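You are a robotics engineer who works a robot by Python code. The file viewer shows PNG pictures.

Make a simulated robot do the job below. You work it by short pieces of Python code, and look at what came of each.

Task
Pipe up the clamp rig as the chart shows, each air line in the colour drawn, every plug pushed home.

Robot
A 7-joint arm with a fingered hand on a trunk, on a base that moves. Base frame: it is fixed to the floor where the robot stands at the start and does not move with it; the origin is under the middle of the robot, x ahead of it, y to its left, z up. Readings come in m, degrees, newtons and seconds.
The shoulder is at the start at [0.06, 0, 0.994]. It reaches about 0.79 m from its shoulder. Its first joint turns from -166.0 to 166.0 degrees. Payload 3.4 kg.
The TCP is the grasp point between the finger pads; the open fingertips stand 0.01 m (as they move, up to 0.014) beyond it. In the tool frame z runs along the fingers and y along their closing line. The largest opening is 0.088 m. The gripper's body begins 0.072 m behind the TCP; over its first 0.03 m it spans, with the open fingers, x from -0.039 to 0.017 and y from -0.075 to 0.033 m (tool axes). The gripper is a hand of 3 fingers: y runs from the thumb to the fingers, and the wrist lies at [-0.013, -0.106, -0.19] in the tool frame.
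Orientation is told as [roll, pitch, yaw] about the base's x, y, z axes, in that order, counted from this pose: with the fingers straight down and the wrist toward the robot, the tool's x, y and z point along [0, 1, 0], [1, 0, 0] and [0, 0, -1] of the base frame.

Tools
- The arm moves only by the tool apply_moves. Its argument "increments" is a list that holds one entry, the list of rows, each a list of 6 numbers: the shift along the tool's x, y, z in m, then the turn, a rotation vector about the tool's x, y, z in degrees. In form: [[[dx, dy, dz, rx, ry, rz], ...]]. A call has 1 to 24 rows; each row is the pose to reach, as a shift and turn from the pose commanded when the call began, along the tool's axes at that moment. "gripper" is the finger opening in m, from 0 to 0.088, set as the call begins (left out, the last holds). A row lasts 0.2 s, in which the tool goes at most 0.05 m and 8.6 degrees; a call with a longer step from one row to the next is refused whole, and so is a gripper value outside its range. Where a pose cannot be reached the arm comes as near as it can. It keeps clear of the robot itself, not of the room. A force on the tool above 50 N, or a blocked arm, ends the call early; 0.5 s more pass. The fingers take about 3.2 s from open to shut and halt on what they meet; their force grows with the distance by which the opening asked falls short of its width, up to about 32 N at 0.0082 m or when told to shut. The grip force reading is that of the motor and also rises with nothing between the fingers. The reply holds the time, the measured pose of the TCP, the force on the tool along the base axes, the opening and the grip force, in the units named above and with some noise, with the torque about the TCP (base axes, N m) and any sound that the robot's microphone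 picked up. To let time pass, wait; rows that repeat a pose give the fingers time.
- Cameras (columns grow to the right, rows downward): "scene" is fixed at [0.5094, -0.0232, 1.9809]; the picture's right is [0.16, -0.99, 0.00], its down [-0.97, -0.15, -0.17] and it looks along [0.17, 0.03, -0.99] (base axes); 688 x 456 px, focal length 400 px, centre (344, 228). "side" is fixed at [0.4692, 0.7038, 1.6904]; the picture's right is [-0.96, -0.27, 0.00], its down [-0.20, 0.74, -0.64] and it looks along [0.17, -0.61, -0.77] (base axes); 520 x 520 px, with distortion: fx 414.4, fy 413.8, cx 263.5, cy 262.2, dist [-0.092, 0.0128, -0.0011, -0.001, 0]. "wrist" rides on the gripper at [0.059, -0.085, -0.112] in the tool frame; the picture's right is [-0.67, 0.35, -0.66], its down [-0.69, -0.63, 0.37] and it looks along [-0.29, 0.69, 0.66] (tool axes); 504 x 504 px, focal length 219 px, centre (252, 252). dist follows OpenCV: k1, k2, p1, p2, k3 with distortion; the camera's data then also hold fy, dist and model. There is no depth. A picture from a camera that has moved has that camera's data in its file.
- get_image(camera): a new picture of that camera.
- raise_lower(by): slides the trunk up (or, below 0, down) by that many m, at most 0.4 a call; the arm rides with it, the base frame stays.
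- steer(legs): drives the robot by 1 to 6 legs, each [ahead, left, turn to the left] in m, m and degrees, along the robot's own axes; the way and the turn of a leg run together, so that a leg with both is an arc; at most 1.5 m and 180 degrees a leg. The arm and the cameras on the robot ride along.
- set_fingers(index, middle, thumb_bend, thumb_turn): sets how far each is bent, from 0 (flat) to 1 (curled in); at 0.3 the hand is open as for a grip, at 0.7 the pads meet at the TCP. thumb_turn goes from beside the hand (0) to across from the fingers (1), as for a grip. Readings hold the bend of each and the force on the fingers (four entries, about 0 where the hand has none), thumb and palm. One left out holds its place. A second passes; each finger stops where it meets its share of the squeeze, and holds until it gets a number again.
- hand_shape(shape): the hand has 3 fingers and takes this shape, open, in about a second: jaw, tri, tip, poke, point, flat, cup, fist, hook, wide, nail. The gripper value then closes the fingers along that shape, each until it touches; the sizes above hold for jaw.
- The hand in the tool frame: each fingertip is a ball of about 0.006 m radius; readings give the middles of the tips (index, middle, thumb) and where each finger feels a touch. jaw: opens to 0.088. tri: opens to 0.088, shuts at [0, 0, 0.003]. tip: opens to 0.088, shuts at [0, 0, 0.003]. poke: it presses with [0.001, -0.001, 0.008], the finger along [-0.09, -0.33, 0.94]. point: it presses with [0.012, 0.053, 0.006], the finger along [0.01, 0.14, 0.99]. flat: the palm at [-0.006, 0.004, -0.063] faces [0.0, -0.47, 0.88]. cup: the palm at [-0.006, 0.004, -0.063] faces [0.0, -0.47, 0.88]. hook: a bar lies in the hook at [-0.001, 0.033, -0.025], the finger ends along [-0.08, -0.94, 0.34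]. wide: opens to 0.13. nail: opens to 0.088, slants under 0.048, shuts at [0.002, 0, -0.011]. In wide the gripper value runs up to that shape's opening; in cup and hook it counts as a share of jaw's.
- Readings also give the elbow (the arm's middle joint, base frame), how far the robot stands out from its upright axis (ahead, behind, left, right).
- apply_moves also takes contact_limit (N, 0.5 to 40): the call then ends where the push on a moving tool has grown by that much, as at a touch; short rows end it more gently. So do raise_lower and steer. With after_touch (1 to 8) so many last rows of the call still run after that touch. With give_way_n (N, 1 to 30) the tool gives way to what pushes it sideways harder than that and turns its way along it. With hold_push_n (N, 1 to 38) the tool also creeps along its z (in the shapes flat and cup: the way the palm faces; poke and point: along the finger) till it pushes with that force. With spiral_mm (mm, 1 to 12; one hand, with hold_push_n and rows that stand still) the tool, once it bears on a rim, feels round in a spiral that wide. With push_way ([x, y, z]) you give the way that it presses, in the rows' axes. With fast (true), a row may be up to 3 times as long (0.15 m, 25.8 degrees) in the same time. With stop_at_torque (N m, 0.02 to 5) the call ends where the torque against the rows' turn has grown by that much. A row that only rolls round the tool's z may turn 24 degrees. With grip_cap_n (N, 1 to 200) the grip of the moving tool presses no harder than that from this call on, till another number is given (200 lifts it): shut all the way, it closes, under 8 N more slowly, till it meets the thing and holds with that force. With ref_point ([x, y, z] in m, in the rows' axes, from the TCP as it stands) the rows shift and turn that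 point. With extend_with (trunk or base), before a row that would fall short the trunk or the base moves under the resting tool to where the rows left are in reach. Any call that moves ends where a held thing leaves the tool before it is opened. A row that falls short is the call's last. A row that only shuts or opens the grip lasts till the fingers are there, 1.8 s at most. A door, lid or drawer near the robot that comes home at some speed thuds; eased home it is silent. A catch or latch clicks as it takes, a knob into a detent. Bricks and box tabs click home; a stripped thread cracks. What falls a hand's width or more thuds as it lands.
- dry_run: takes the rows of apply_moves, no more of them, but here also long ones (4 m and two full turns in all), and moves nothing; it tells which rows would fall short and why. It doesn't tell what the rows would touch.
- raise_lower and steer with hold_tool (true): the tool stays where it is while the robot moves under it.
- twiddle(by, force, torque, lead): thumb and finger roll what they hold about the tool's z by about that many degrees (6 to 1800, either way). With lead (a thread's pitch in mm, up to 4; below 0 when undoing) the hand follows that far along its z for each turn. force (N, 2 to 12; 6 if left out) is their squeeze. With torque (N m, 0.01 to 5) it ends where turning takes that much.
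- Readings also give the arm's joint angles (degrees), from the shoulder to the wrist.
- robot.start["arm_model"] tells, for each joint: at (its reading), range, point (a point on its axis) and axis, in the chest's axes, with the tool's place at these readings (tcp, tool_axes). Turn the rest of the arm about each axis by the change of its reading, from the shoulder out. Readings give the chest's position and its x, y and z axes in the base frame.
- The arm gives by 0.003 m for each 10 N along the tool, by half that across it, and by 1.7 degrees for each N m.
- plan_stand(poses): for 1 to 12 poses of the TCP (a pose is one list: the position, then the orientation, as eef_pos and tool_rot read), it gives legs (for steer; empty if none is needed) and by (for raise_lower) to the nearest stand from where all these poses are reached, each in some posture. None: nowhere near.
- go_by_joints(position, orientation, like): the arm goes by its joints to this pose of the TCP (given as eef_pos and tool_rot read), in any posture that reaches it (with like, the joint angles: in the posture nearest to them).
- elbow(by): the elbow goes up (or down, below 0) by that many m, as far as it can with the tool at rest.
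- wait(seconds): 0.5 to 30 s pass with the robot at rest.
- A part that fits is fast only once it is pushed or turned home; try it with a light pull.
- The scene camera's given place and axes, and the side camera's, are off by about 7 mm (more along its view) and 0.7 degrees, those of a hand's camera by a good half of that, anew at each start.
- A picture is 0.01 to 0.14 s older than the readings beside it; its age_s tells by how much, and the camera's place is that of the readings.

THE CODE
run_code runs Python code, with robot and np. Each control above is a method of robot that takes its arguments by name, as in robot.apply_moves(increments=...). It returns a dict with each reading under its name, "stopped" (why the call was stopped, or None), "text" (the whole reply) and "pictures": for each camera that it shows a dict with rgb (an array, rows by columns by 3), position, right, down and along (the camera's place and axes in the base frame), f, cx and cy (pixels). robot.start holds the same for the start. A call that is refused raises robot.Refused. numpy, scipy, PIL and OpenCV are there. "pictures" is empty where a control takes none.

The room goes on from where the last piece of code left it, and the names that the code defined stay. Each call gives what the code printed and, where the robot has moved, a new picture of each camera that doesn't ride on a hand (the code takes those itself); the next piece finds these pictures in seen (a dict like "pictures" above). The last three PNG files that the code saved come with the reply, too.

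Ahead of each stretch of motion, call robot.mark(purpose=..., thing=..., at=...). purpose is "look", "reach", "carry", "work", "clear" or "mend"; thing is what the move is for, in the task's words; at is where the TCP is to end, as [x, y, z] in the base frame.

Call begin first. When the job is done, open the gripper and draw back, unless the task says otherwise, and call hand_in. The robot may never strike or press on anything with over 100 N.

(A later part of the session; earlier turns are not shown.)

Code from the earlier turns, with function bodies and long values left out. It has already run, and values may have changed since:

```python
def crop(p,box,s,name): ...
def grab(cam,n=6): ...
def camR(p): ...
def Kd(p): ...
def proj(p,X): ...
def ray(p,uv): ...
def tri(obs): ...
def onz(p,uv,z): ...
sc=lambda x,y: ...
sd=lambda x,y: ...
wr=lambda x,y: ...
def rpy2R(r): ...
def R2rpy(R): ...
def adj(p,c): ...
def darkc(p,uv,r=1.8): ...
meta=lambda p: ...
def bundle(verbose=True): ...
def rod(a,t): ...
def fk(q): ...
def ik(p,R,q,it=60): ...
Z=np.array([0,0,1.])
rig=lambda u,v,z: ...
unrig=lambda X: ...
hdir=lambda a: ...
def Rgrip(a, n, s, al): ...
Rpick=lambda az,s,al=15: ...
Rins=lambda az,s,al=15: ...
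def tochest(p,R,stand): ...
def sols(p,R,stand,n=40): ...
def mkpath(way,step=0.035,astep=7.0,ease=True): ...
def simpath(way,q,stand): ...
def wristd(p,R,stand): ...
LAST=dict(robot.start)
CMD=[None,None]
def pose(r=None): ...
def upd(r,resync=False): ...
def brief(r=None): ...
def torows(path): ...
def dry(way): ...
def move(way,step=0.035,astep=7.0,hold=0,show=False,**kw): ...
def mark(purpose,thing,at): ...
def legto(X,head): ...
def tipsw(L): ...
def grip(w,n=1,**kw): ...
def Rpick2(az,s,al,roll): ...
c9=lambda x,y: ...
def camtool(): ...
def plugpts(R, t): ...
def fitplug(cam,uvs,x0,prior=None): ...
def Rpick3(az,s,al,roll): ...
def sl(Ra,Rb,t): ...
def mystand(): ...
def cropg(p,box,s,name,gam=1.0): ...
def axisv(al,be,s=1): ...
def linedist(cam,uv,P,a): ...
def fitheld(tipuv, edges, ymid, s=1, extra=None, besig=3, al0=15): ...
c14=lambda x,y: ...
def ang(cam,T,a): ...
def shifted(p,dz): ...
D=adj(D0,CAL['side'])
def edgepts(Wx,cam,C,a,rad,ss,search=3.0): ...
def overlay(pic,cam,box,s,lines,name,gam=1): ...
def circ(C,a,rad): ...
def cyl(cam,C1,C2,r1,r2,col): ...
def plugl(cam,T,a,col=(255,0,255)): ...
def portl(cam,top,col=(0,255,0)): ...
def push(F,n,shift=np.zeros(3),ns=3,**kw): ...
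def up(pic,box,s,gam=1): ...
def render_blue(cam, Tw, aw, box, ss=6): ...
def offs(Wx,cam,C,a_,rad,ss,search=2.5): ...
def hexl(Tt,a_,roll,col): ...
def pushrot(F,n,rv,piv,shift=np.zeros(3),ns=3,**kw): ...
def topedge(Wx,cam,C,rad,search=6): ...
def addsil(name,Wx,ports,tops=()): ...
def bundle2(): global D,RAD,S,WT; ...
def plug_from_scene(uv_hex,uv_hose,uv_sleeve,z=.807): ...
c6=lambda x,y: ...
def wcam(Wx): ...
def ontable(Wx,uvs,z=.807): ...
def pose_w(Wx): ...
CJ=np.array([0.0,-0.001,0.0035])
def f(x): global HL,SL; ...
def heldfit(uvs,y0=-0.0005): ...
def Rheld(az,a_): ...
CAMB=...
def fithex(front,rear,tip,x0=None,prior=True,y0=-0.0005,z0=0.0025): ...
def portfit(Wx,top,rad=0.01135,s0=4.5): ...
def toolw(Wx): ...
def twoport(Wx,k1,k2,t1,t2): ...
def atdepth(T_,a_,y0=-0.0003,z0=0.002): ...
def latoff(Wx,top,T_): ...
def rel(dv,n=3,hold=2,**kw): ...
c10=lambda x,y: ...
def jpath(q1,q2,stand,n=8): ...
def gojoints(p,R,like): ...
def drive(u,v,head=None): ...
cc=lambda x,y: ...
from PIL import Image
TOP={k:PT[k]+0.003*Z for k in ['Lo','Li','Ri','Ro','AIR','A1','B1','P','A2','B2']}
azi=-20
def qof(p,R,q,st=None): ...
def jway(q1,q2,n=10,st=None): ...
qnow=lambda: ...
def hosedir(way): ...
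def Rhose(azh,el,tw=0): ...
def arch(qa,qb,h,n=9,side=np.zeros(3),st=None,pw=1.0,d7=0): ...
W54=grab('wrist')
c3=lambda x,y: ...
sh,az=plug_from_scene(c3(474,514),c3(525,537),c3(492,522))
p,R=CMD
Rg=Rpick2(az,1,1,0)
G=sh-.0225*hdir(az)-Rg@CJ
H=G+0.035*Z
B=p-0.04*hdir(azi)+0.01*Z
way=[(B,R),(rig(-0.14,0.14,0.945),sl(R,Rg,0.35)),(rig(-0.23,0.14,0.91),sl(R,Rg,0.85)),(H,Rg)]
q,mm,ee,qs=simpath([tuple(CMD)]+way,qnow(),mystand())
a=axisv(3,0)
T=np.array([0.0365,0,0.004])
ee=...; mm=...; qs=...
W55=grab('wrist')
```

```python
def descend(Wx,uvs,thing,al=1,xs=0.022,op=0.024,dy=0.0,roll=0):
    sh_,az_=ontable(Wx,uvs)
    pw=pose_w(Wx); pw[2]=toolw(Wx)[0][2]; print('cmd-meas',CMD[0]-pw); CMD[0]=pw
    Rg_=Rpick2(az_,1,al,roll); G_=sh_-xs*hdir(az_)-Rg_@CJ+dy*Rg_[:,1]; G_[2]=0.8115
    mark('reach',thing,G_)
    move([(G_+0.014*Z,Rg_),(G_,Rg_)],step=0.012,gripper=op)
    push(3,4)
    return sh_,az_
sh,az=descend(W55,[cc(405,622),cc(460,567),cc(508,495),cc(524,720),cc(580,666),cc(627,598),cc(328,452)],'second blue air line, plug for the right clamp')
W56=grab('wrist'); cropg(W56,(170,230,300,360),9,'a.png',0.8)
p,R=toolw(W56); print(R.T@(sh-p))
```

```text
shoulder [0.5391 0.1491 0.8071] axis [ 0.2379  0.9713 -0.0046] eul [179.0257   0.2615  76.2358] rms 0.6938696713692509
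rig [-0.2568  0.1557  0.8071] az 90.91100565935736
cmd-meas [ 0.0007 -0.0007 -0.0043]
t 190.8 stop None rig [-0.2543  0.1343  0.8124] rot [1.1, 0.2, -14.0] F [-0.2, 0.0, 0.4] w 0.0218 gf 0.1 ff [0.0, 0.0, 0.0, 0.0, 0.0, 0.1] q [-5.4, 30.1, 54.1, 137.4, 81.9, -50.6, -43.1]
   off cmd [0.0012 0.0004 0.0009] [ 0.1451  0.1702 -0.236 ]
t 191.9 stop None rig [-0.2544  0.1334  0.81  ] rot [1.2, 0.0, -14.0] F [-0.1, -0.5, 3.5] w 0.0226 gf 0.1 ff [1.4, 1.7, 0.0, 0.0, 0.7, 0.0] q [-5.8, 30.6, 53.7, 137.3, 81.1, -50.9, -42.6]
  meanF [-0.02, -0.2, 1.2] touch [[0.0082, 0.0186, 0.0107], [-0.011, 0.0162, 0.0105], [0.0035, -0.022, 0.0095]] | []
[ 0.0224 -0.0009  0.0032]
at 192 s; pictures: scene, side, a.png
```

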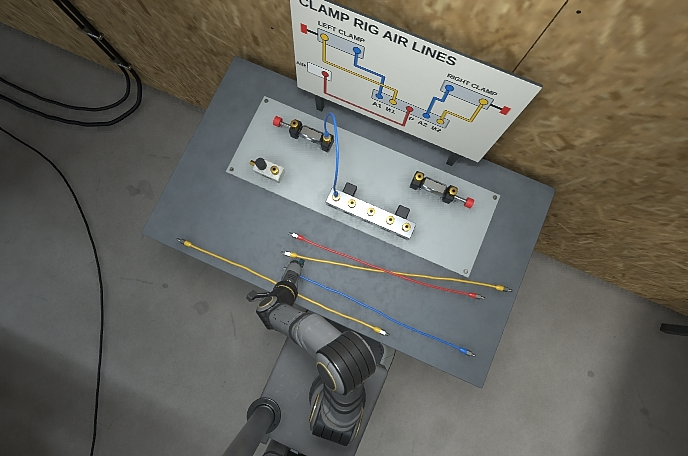

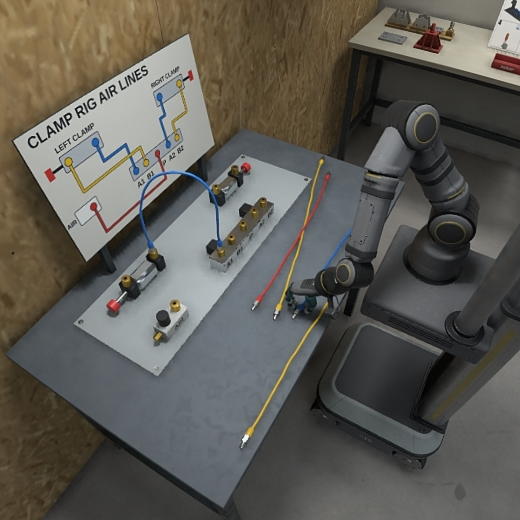

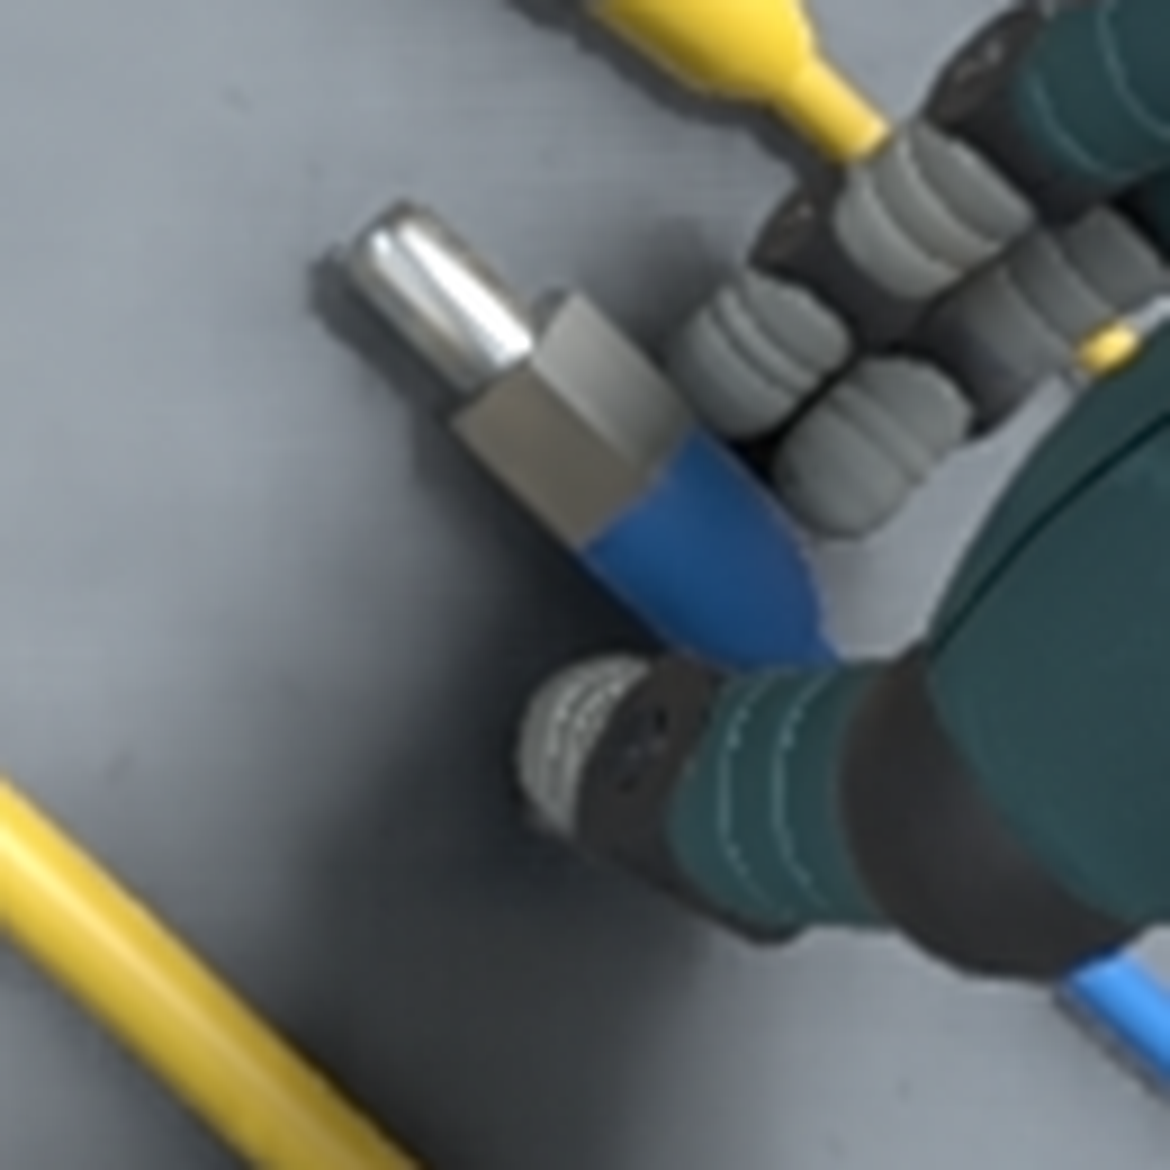

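```python
s5,a5=ontable(W56,[c9(452,424),c9(528,357),c9(578,290),c9(577,555),c9(652,492),c9(700,420),c9(374,226)])
p,R=toolw(W56); x=R.T@(s5-p); print(x, R.T@hdir(a5), unrig(p))
if 0.0212<x[0]<0.0235:
    CMD[0]=pose_w(W56)
    grip(0.0,3,grip_cap_n=10)
    W57=grab('wrist'); cropg(W57,(170,230,300,360),9,'a.png',0.8)
```

```text
shoulder [0.5435 0.1473 0.807 ] axis [ 0.3067  0.9518 -0.0019] eul [-178.7911    0.1115   72.1401] rms 0.435509827808057
rig [-0.2521  0.1551  0.807 ] az 86.81534068900389
[0.0217 0.0038 0.0033] [0.9973 0.0709 0.0164] [-0.2555  0.1333  0.8099]
t 193.5 stop None rig [-0.2549  0.135   0.8101] rot [1.2, 0.0, -14.0] F [1.0, -0.5, 3.6] w 0.0084 gf 9.9 ff [10.6, 2.3, 0.0, 0.1, 9.2, 0.0] q [-5.8, 30.6, 53.7, 137.3, 81.0, -50.9, -42.5]
  tips [[0.0048, 0.0095, 0.0039], [-0.0092, 0.01, 0.0027], [0.0003, -0.0119, 0.0018]] touch [[0.0065, 0.0091, 0.0066], [-0.0082, 0.0059, 0.0022], [0.0009, -0.0072, 0.0037]]
at 194 s; pictures: scene, side, a.png
```

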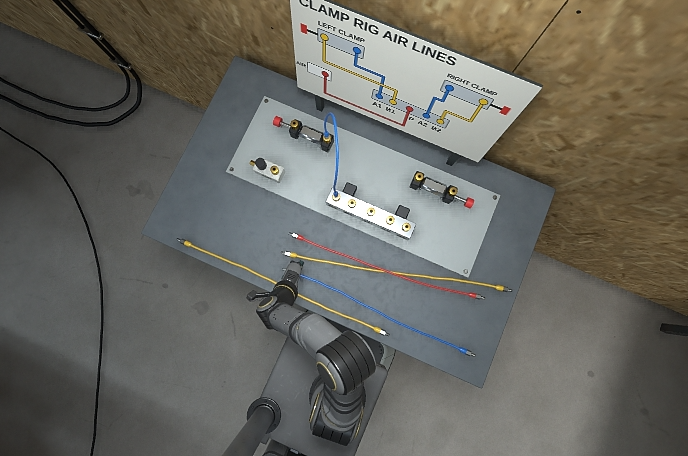

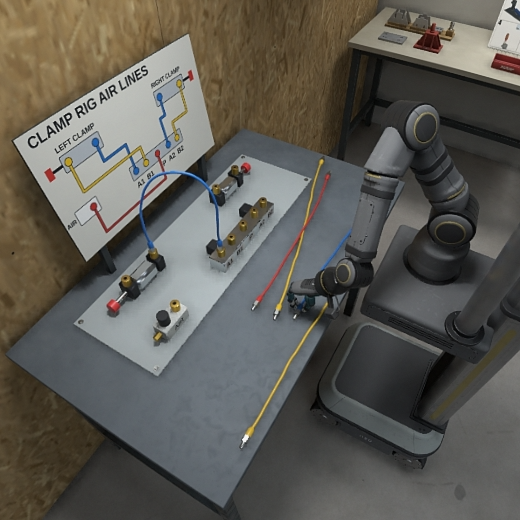

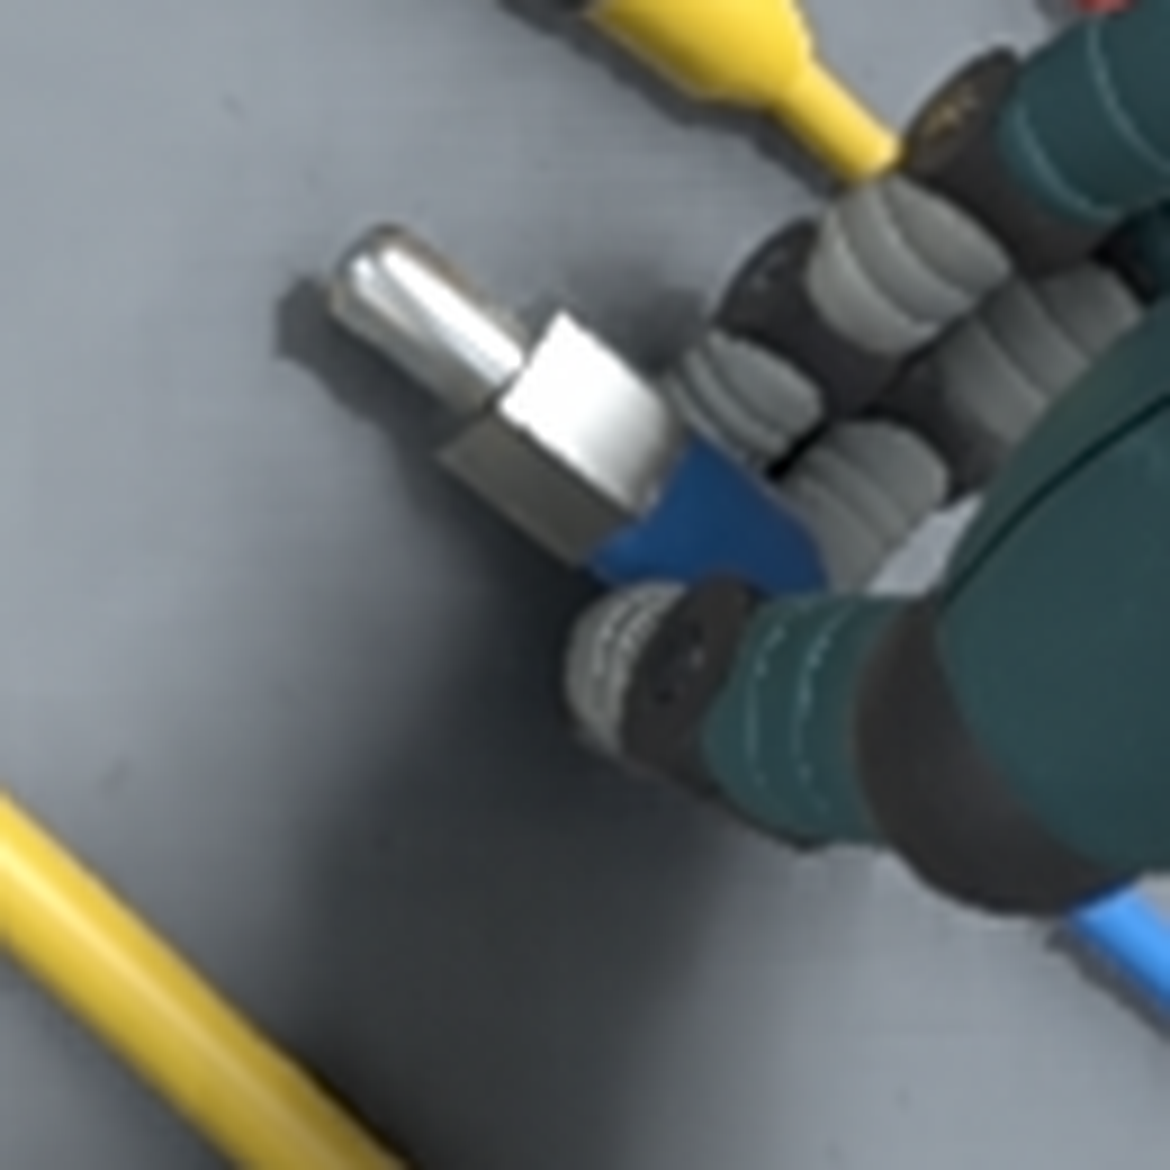

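```python
top=TOP['Ri']; azi=-3
a=axisv(3,-2); T=np.array([0.0355,0,0.002])
Ri_=Rheld(azi,a); Gi=top+0.012*Z-Ri_@T
mark('carry','second blue air line, plug for the right clamp',Gi)
p,R=CMD
move([(p+0.018*Z,R)],step=0.006)
W58=grab('wrist'); cropg(W58,(170,230,300,360),9,'a.png',0.8); print(LAST['fingertips'],LAST.get('touch'))
way=[(rig(-0.19,0.11,0.90),sl(R,Ri_,0.08)),(rig(-0.05,0.01,0.97),sl(R,Ri_,0.45)),(rig(0.08,-0.07,0.995),sl(R,Ri_,0.88)),(Gi+0.04*Z,Ri_),(Gi,Ri_)]
hosedir(way)
q,mm,ee,qs=simpath([tuple(CMD)]+way,qnow(),mystand()); print(qs.round(),mm,ee); print(dry(way)['text'])
```

```text
t 194.9 stop None rig [-0.2564  0.1345  0.826 ] rot [1.2, 0.1, -14.0] F [-1.0, -1.0, -0.2] w 0.0083 gf 10.4 ff [7.0, 2.3, 0.0, 0.0, 9.1, 0.0] q [-3.4, 26.4, 56.5, 137.5, 86.2, -49.0, -46.4]
   off cmd [-0.001   0.0014 -0.0018] [ 0.2182  0.0491 -0.236 ]
[[0.0043, 0.0094, 0.0035], [-0.0092, 0.01, 0.0027], [0.0003, -0.0119, 0.0018]] [[0.004, 0.0072, 0.0025], [-0.0076, 0.0053, 0.0025], [-0.0003, -0.007, 0.0025]]
[-0.19  0.11  0.9 ] hose az -84.0 el 5.0 camz 0.988
[-0.05  0.01  0.97] hose az -65.0 el 35.0 camz 0.981
[ 0.08  -0.07   0.995] hose az -48.0 el 75.0 camz 0.926
[ 0.143 -0.085  0.963] hose az -37.0 el 86.0 camz 0.884
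[ 0.143 -0.085  0.923] hose az -37.0 el 86.0 camz 0.844
[[  4.  17.  60. 136.  94. -44. -60.]
 [ 10.  11.  62. 134.  99. -40. -72.]
 [ 13.   9.  61. 133.  99. -38. -78.]
 [ 15.   7.  60. 132.  95. -35. -82.]
 [ 17.   5.  58. 132.  90. -33. -85.]
 [ 19.   4.  56. 133.  83. -31. -85.]
 [ 21.   4.  55. 133.  73. -29. -83.]
 [ 22.   4.  53. 133.  62. -29. -80.]
 [ 24.   6.  52. 133.  51. -29. -76.]
 [ 27.   8.  51. 132.  39. -30. -73.]
 [ 29.  10.  50. 131.  28. -31. -71.]
 [ 31.  12.  49. 131.  18. -33. -70.]
 [ 34.  15.  49. 129.   8. -35. -69.]
 [ 36.  18.  48. 128.  -1. -37. -69.]
 [ 38.  21.  47. 126. -10. -38. -69.]
 [ 39.  25.  46. 123. -18. -40. -70.]
 [ 40.  29.  45. 119. -27. -40. -71.]
 [ 41.  34.  44. 115. -36. -40. -71.]
 [ 41.  39.  42. 108. -46. -40. -70.]
 [ 38.  48.  40.  97. -57. -39. -68.]
 [ 36.  55.  38.  89. -67. -41. -66.]
 [ 35.  61.  36.  86. -67. -44. -70.]] 10.851727304419825 0.00019522878085099097
every row is in reach
fingertips at the last pose, as now bent (base frame): [[0.871, -0.176, 0.917], [0.871, -0.176, 0.93], [0.863, -0.195, 0.92]]
at 195 s; pictures: scene, side, a.png
```

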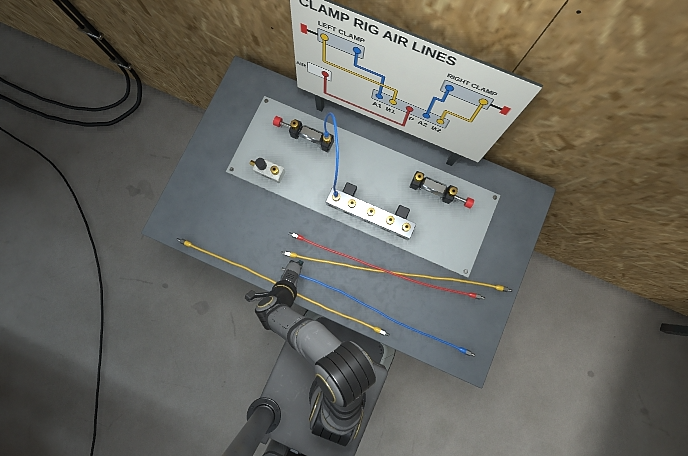

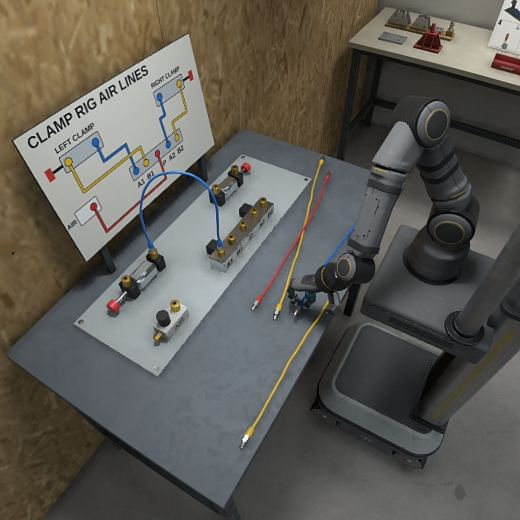

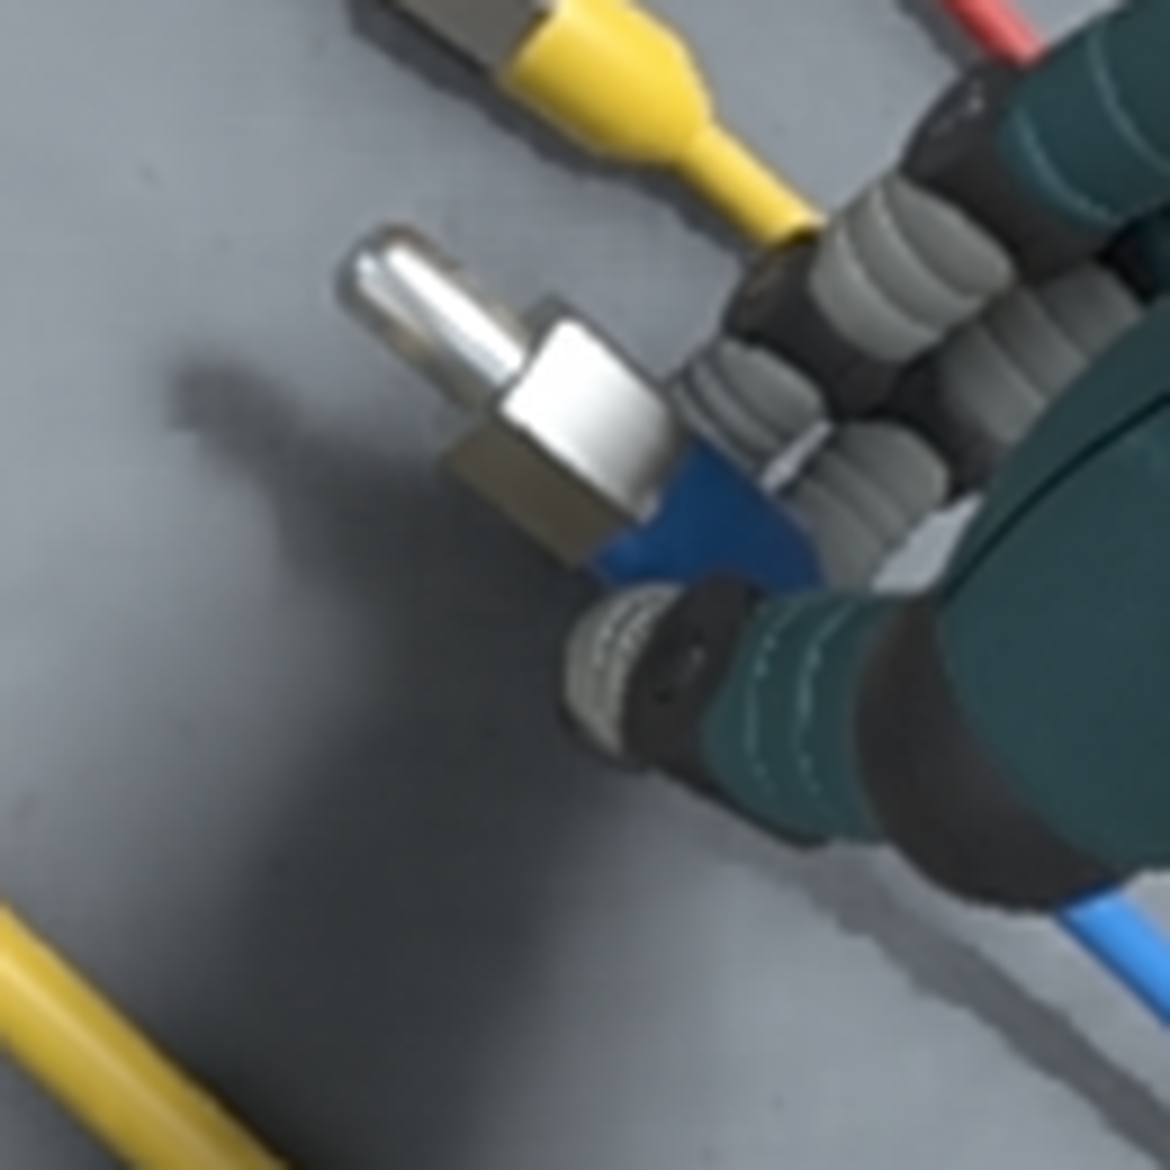

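```python
move(way,step=0.033,astep=6,grip_cap_n=15)
W59=grab('wrist'); cropg(W59,(170,215,300,345),9,'a.png',0.8); Image.fromarray(W59['rgb']).resize((1008,1008)).save('b.png'); print(LAST['fingertips'],LAST.get('touch'))
```

```text
t 200.1 stop None rig [ 0.1408 -0.0842  0.921 ] rot [-87.0, -2.1, 72.1] F [-0.5, 0.7, -0.8] w 0.0073 gf 15.9 ff [10.3, 3.4, 0.0, 0.0, 14.0, 0.1] q [33.4, 61.0, 34.6, 86.3, -66.0, -44.5, -70.2]
   off cmd [-0.0016  0.0017 -0.002 ] [ 0.0952 -0.0306 -0.12  ]
[[0.0051, 0.009, 0.0034], [-0.0094, 0.0092, 0.0021], [-0.0014, -0.0106, 0.0033]] [[0.005, 0.0063, 0.0033], [-0.0082, 0.0062, 0.002], [-0.0012, -0.0067, 0.0035]]
at 200 s; pictures: scene, side, a.png, b.png
```

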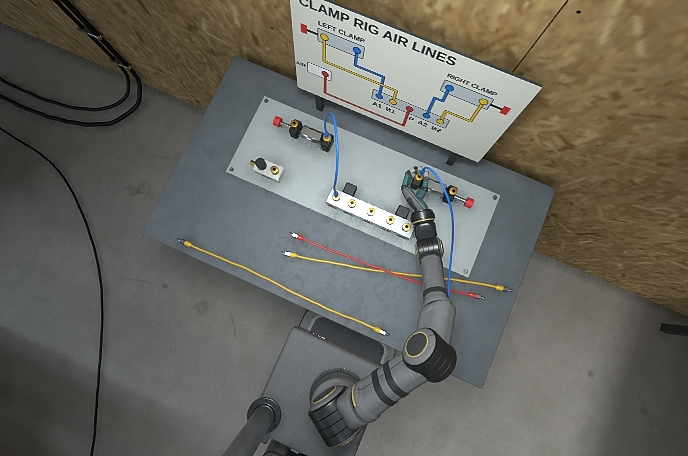

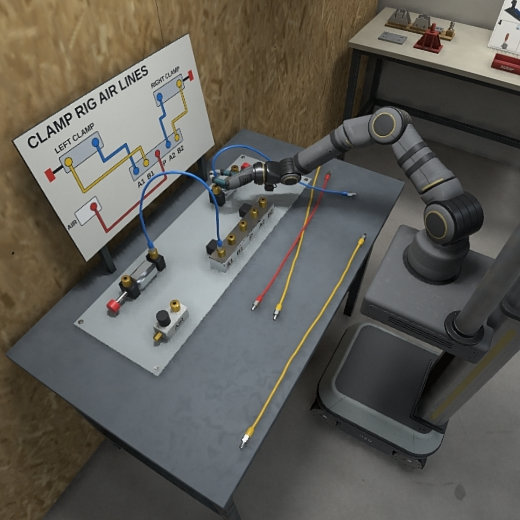

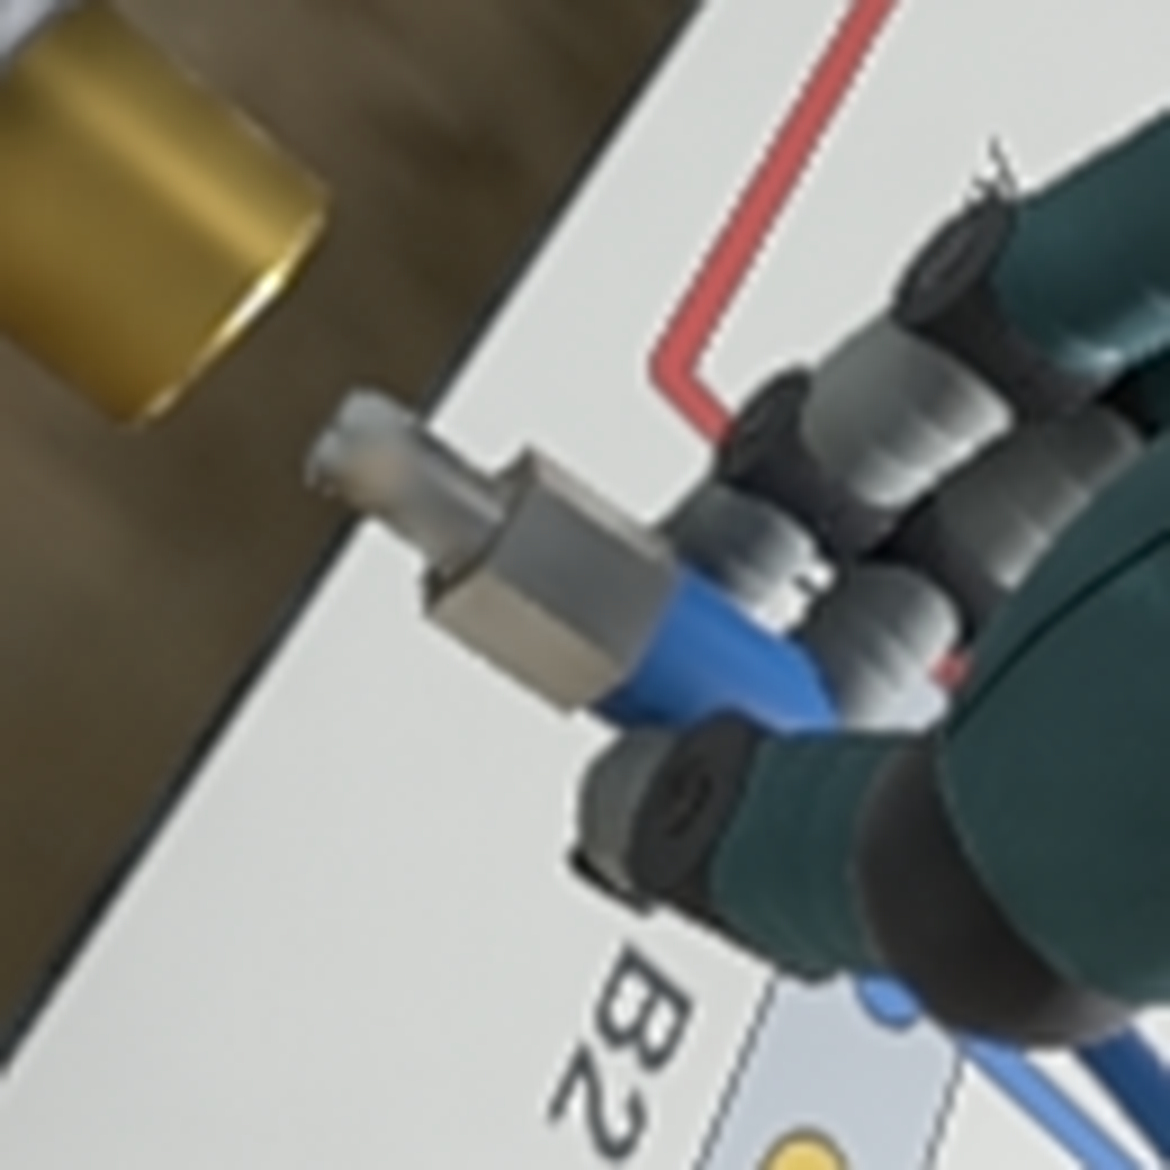

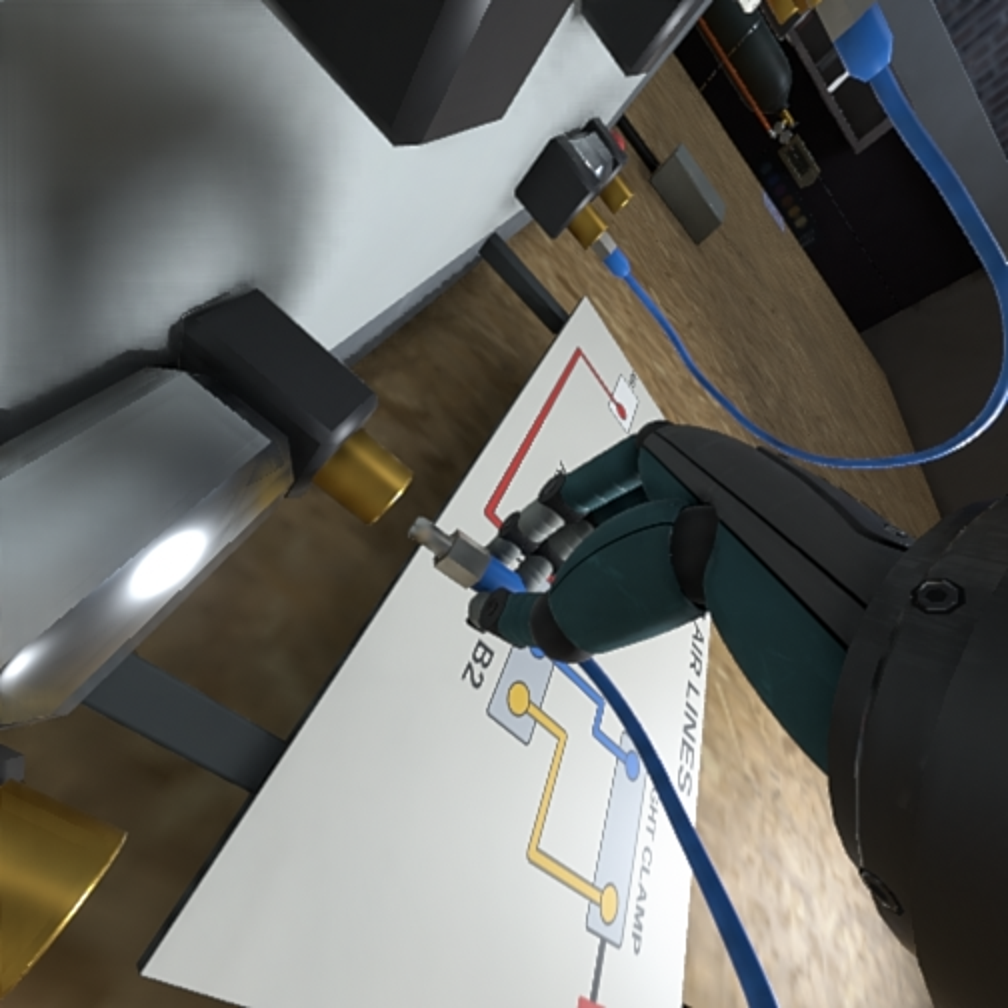

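```python
c8=lambda x,y:(170+x/9,215+y/9)
fr={-60:c8(422,574),0:c8(424,610),60:c8(487,565),120:c8(533,479),180:c8(527,447)}; re={0:c8(565,714),60:c8(630,672),120:c8(680,580)}
T,a=fithex(fr,re,c8(332,430),prior=False); T=atdepth(T,a,-0.0005,0.003); print(T)
latoff(W59,top,T); t2=twoport(W59,'Ri','Li',TOP['Ri'],TOP['Li']); print(unrig(top))
Ri_=Rheld(azi,a); Gi=top+0.003*Z-Ri_@T
print(unrig(Gi-0.02*Z+CAMB@Ri_.T).min(0),unrig(Gi-0.02*Z+CAMB@Ri_.T).max(0))
Dx=grab('side'); p,R=toolw(W59)
overlay(Dx,D,(190,155,250,215),16,plugl(D,p+R@T,R@a)+portl(D,top),'a.png')
crop(Dx,(190,155,250,215),16,'b.png')
```

```text
tip [0.034  0.0014 0.0086] at x=0 [0.     0.005  0.0059] al 4.5 be -6.1 rms 1.0
[ 0.035  -0.0019  0.004 ]
tip [ 0.1437 -0.0866  0.8852] left of port by -1.73 mm range tip 0.1463 port(by width) 0.1461 [0.53 0.08]
Ri by pair [ 0.1419 -0.0857] by width [ 0.1426 -0.0853  0.8755] Li [0.158  0.2533 0.8755] dia 0.022574246085337927 0.020191985149438266 [0.53 0.08 0.06 0.04]
[ 0.143  -0.0842  0.8755]
[-0.0103 -0.1871  0.8118] [ 0.0295 -0.1484  0.8491]
at 200 s; pictures: a.png, b.png
```

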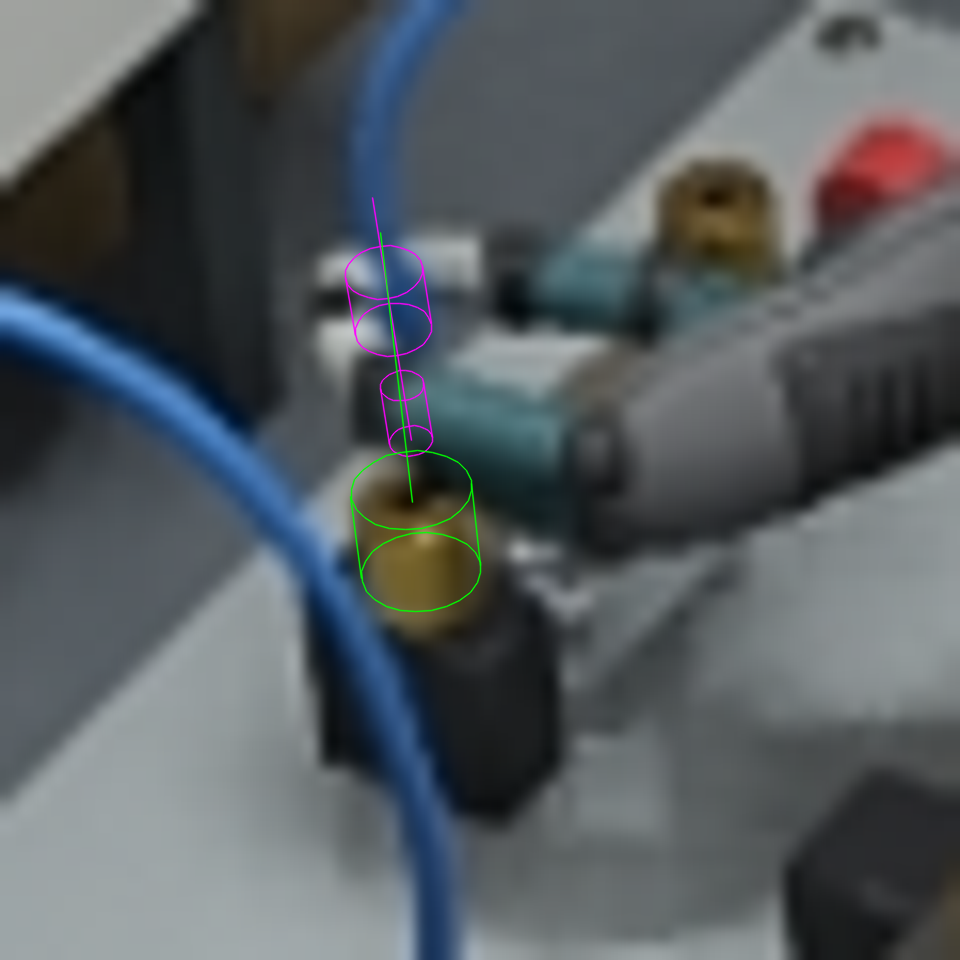

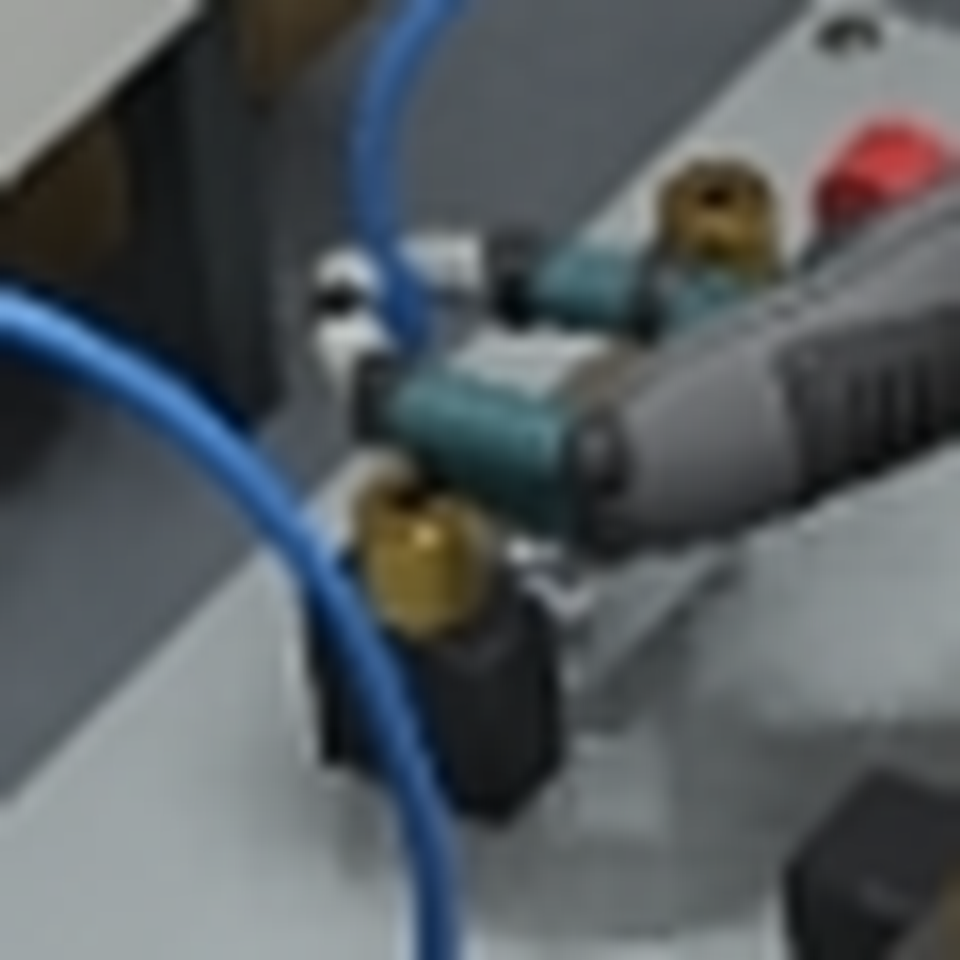

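```python
def align(Wx,top,T_,a_,azi_,h=0.003,dr0=0.0012):
    a1,h1,c,C1,e1=portfit(Wx,top); tgt=C1+dr0*hdir(a1); Rn=Rheld(azi_,a_); Gn=tgt+h*Z-Rn@T_
    CMD[:]=toolw(Wx)
    return Gn,Rn
Gi,Ri_=align(W59,top,T,a,azi)
mark('carry','second blue air line, plug for the right clamp',Gi)
move([(Gi,Ri_)],step=0.005,astep=2.5,hold=1)
W60=grab('wrist'); cropg(W60,(170,215,300,345),9,'a.png',0.8); lat,dr,a1=latoff(W60,top,T)
```

```text
t 200.9 stop None rig [ 0.1431 -0.0867  0.914 ] rot [-85.4, -6.1, 71.9] F [-0.1, -0.3, -1.1] w 0.0073 gf 15.1 ff [10.2, 3.4, 0.0, 0.0, 14.0, 0.0] q [33.7, 62.9, 34.9, 85.2, -66.6, -45.7, -66.8]
   off cmd [ 0.0008 -0.0006  0.0003] [0.0565 0.0455 0.0619]
tip [ 0.1445 -0.0832  0.8795] left of port by 0.14 mm range tip 0.1458 port(by width) 0.1443 [0.06 0.22]
at 201 s; pictures: scene, side, a.png
```

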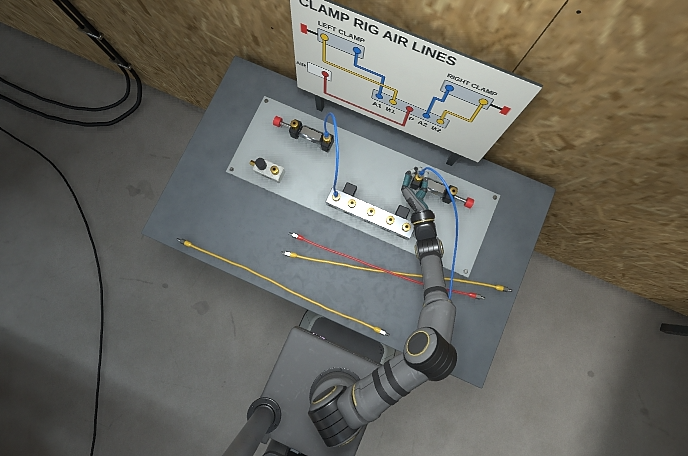

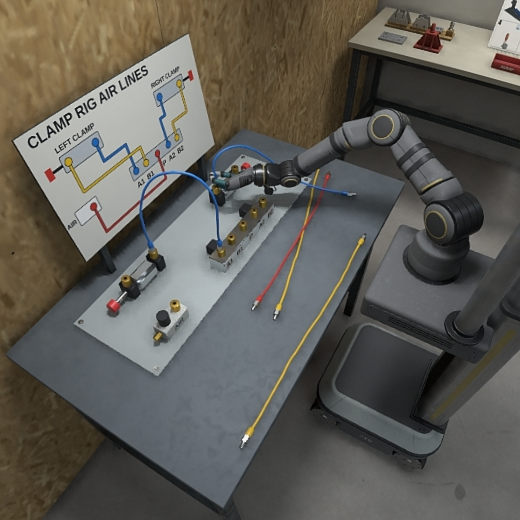

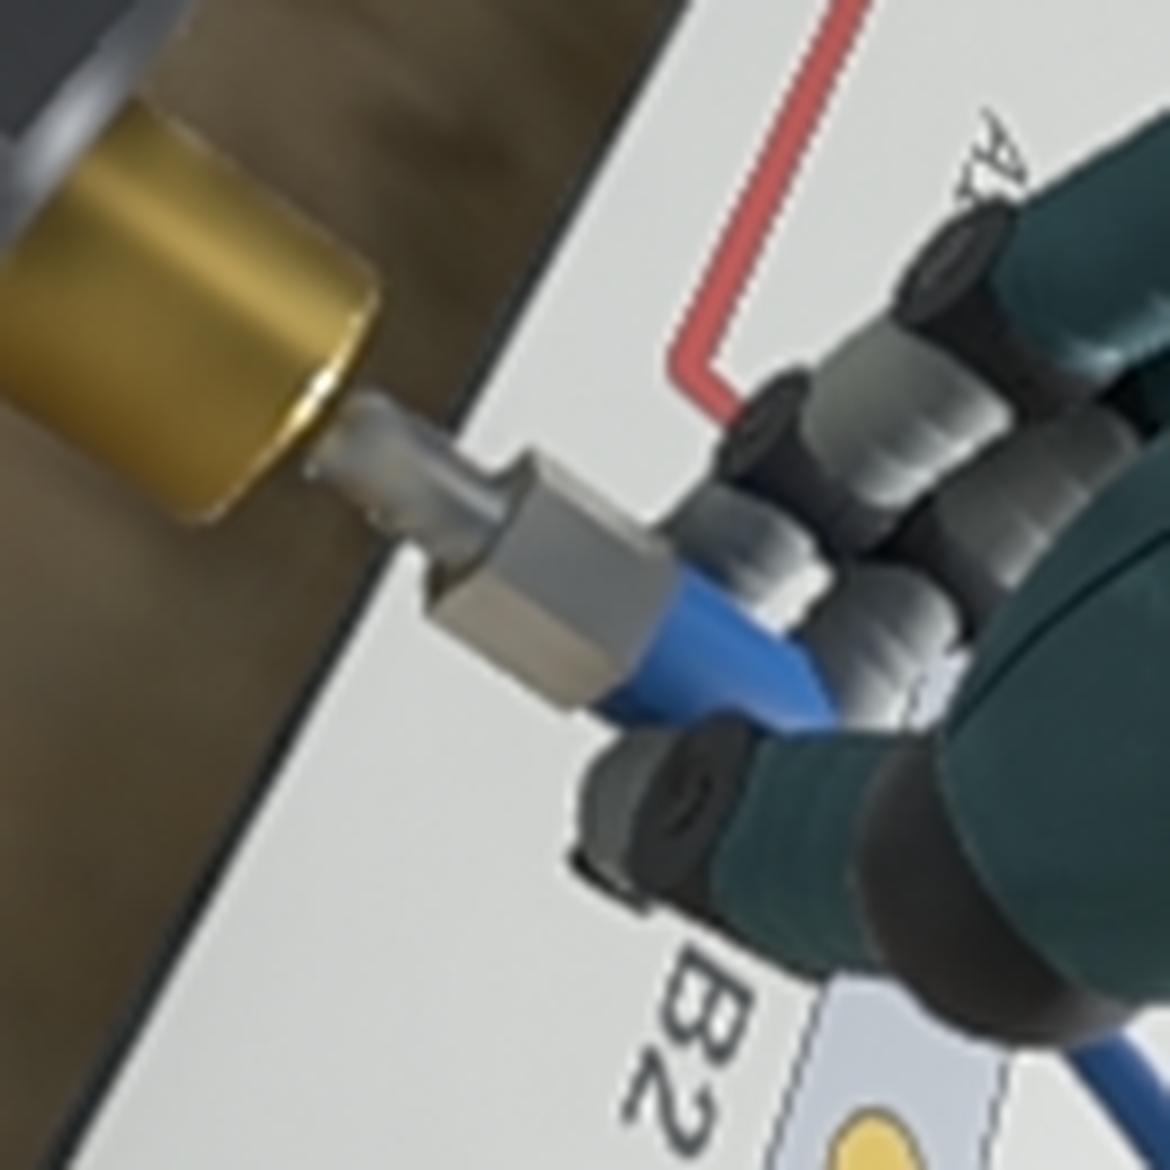

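```python
def feel(thing,lat,dr,a1,dr0=0.0012,n=7):
    mark('work',thing,CMD[0]-0.018*Z); z0=pose()[0][2]
    sft=-(dr-dr0)*hdir(a1)-lat*hdir(a1+90)
    push(4.5,n,sft,1); dz=z0-pose()[0][2]; print('sank',dz); return dz
dz=feel('second blue air line, plug into the right clamp',lat,dr,a1)
if dz>0.0062: push(20,12,grip_cap_n=24)
W61=grab('wrist'); cropg(W61,(170,215,300,345),9,'a.png',0.8); latoff(W61,top,T); print(LAST['fingertips'])
```

```text
t 202.4 stop None rig [ 0.1438 -0.0852  0.9053] rot [-85.5, -6.2, 72.0] F [0.6, -0.5, 4.4] w 0.007 gf 15.4 ff [10.1, 4.1, 0.1, 0.1, 14.1, 0.0] q [33.4, 64.2, 34.5, 84.5, -66.7, -46.4, -67.2]
  meanF [0.39, -0.07, 0.66] touch [[0.0047, 0.0059, 0.0033], [-0.0079, 0.0058, 0.0016], [-0.0005, -0.0069, 0.0034]] | []
sank 0.008700000000000041
t 205.1 stop None rig [ 0.1422 -0.0848  0.8948] rot [-86.2, -6.5, 72.2] F [2.1, 1.4, 14.8] w 0.0053 gf 24.3 ff [15.6, 10.9, 0.1, 0.0, 22.2, 0.0] q [32.7, 66.8, 33.8, 82.9, -66.8, -47.7, -68.2]
  meanF [1.02, 0.99, 10.82] touch [[0.0038, 0.0065, 0.0029], [-0.0077, 0.0076, 0.0024], [-0.0041, -0.0069, 0.0019]] | ['heard: snap']
tip [ 0.1447 -0.0821  0.8591] left of port by 0.75 mm range tip 0.1455 port(by width) 0.1422 [0.07 0.42]
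[[0.0035, 0.0092, 0.0043], [-0.0089, 0.0116, 0.0036], [-0.0038, -0.0103, 0.002]]
at 205 s; pictures: scene, side, a.png
```

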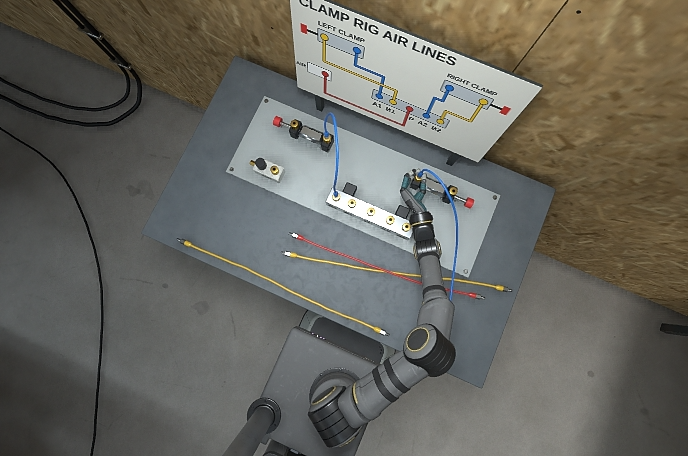

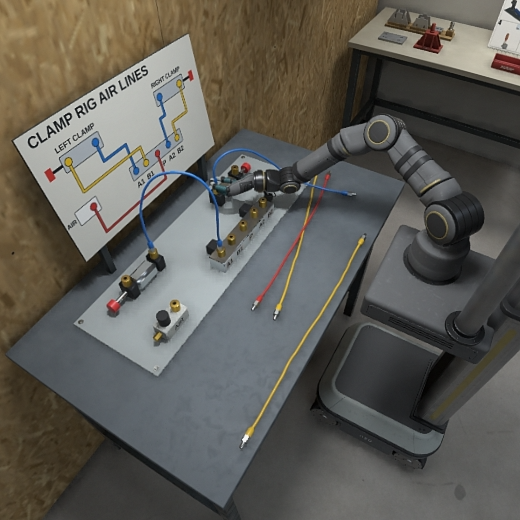

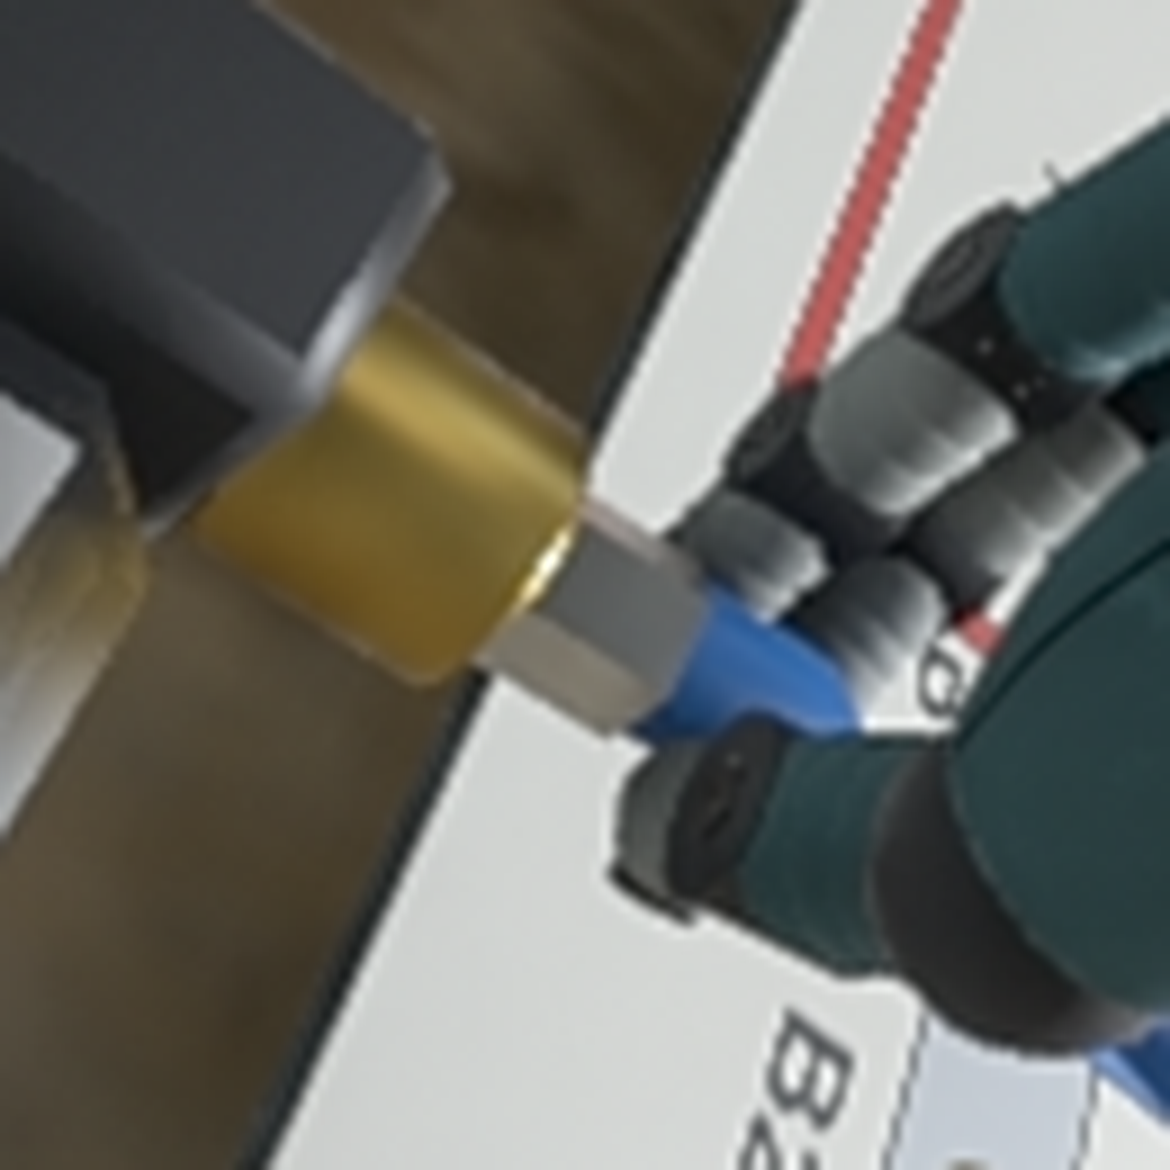

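```python
mark('work','second blue air line, light pull',CMD[0]+0.005*Z)
rel(0.0145*Z)
W62=grab('wrist'); cropg(W62,(170,215,300,345),9,'a.png',0.8)
Dx=grab('side'); crop(Dx,(295,160,375,220),14,'b.png')
```

```text
t 206.1 stop None rig [ 0.1429 -0.0862  0.8961] rot [-85.1, -6.2, 71.9] F [-0.9, 0.5, -7.7] w 0.0052 gf 24.0 ff [16.3, 6.1, 0.1, 0.1, 23.2, 0.0] q [32.9, 65.1, 33.8, 84.0, -66.6, -46.7, -67.4]
  meanF [-0.05, 0.46, -5.39] []
at 206 s; pictures: scene, side, a.png, b.png
```

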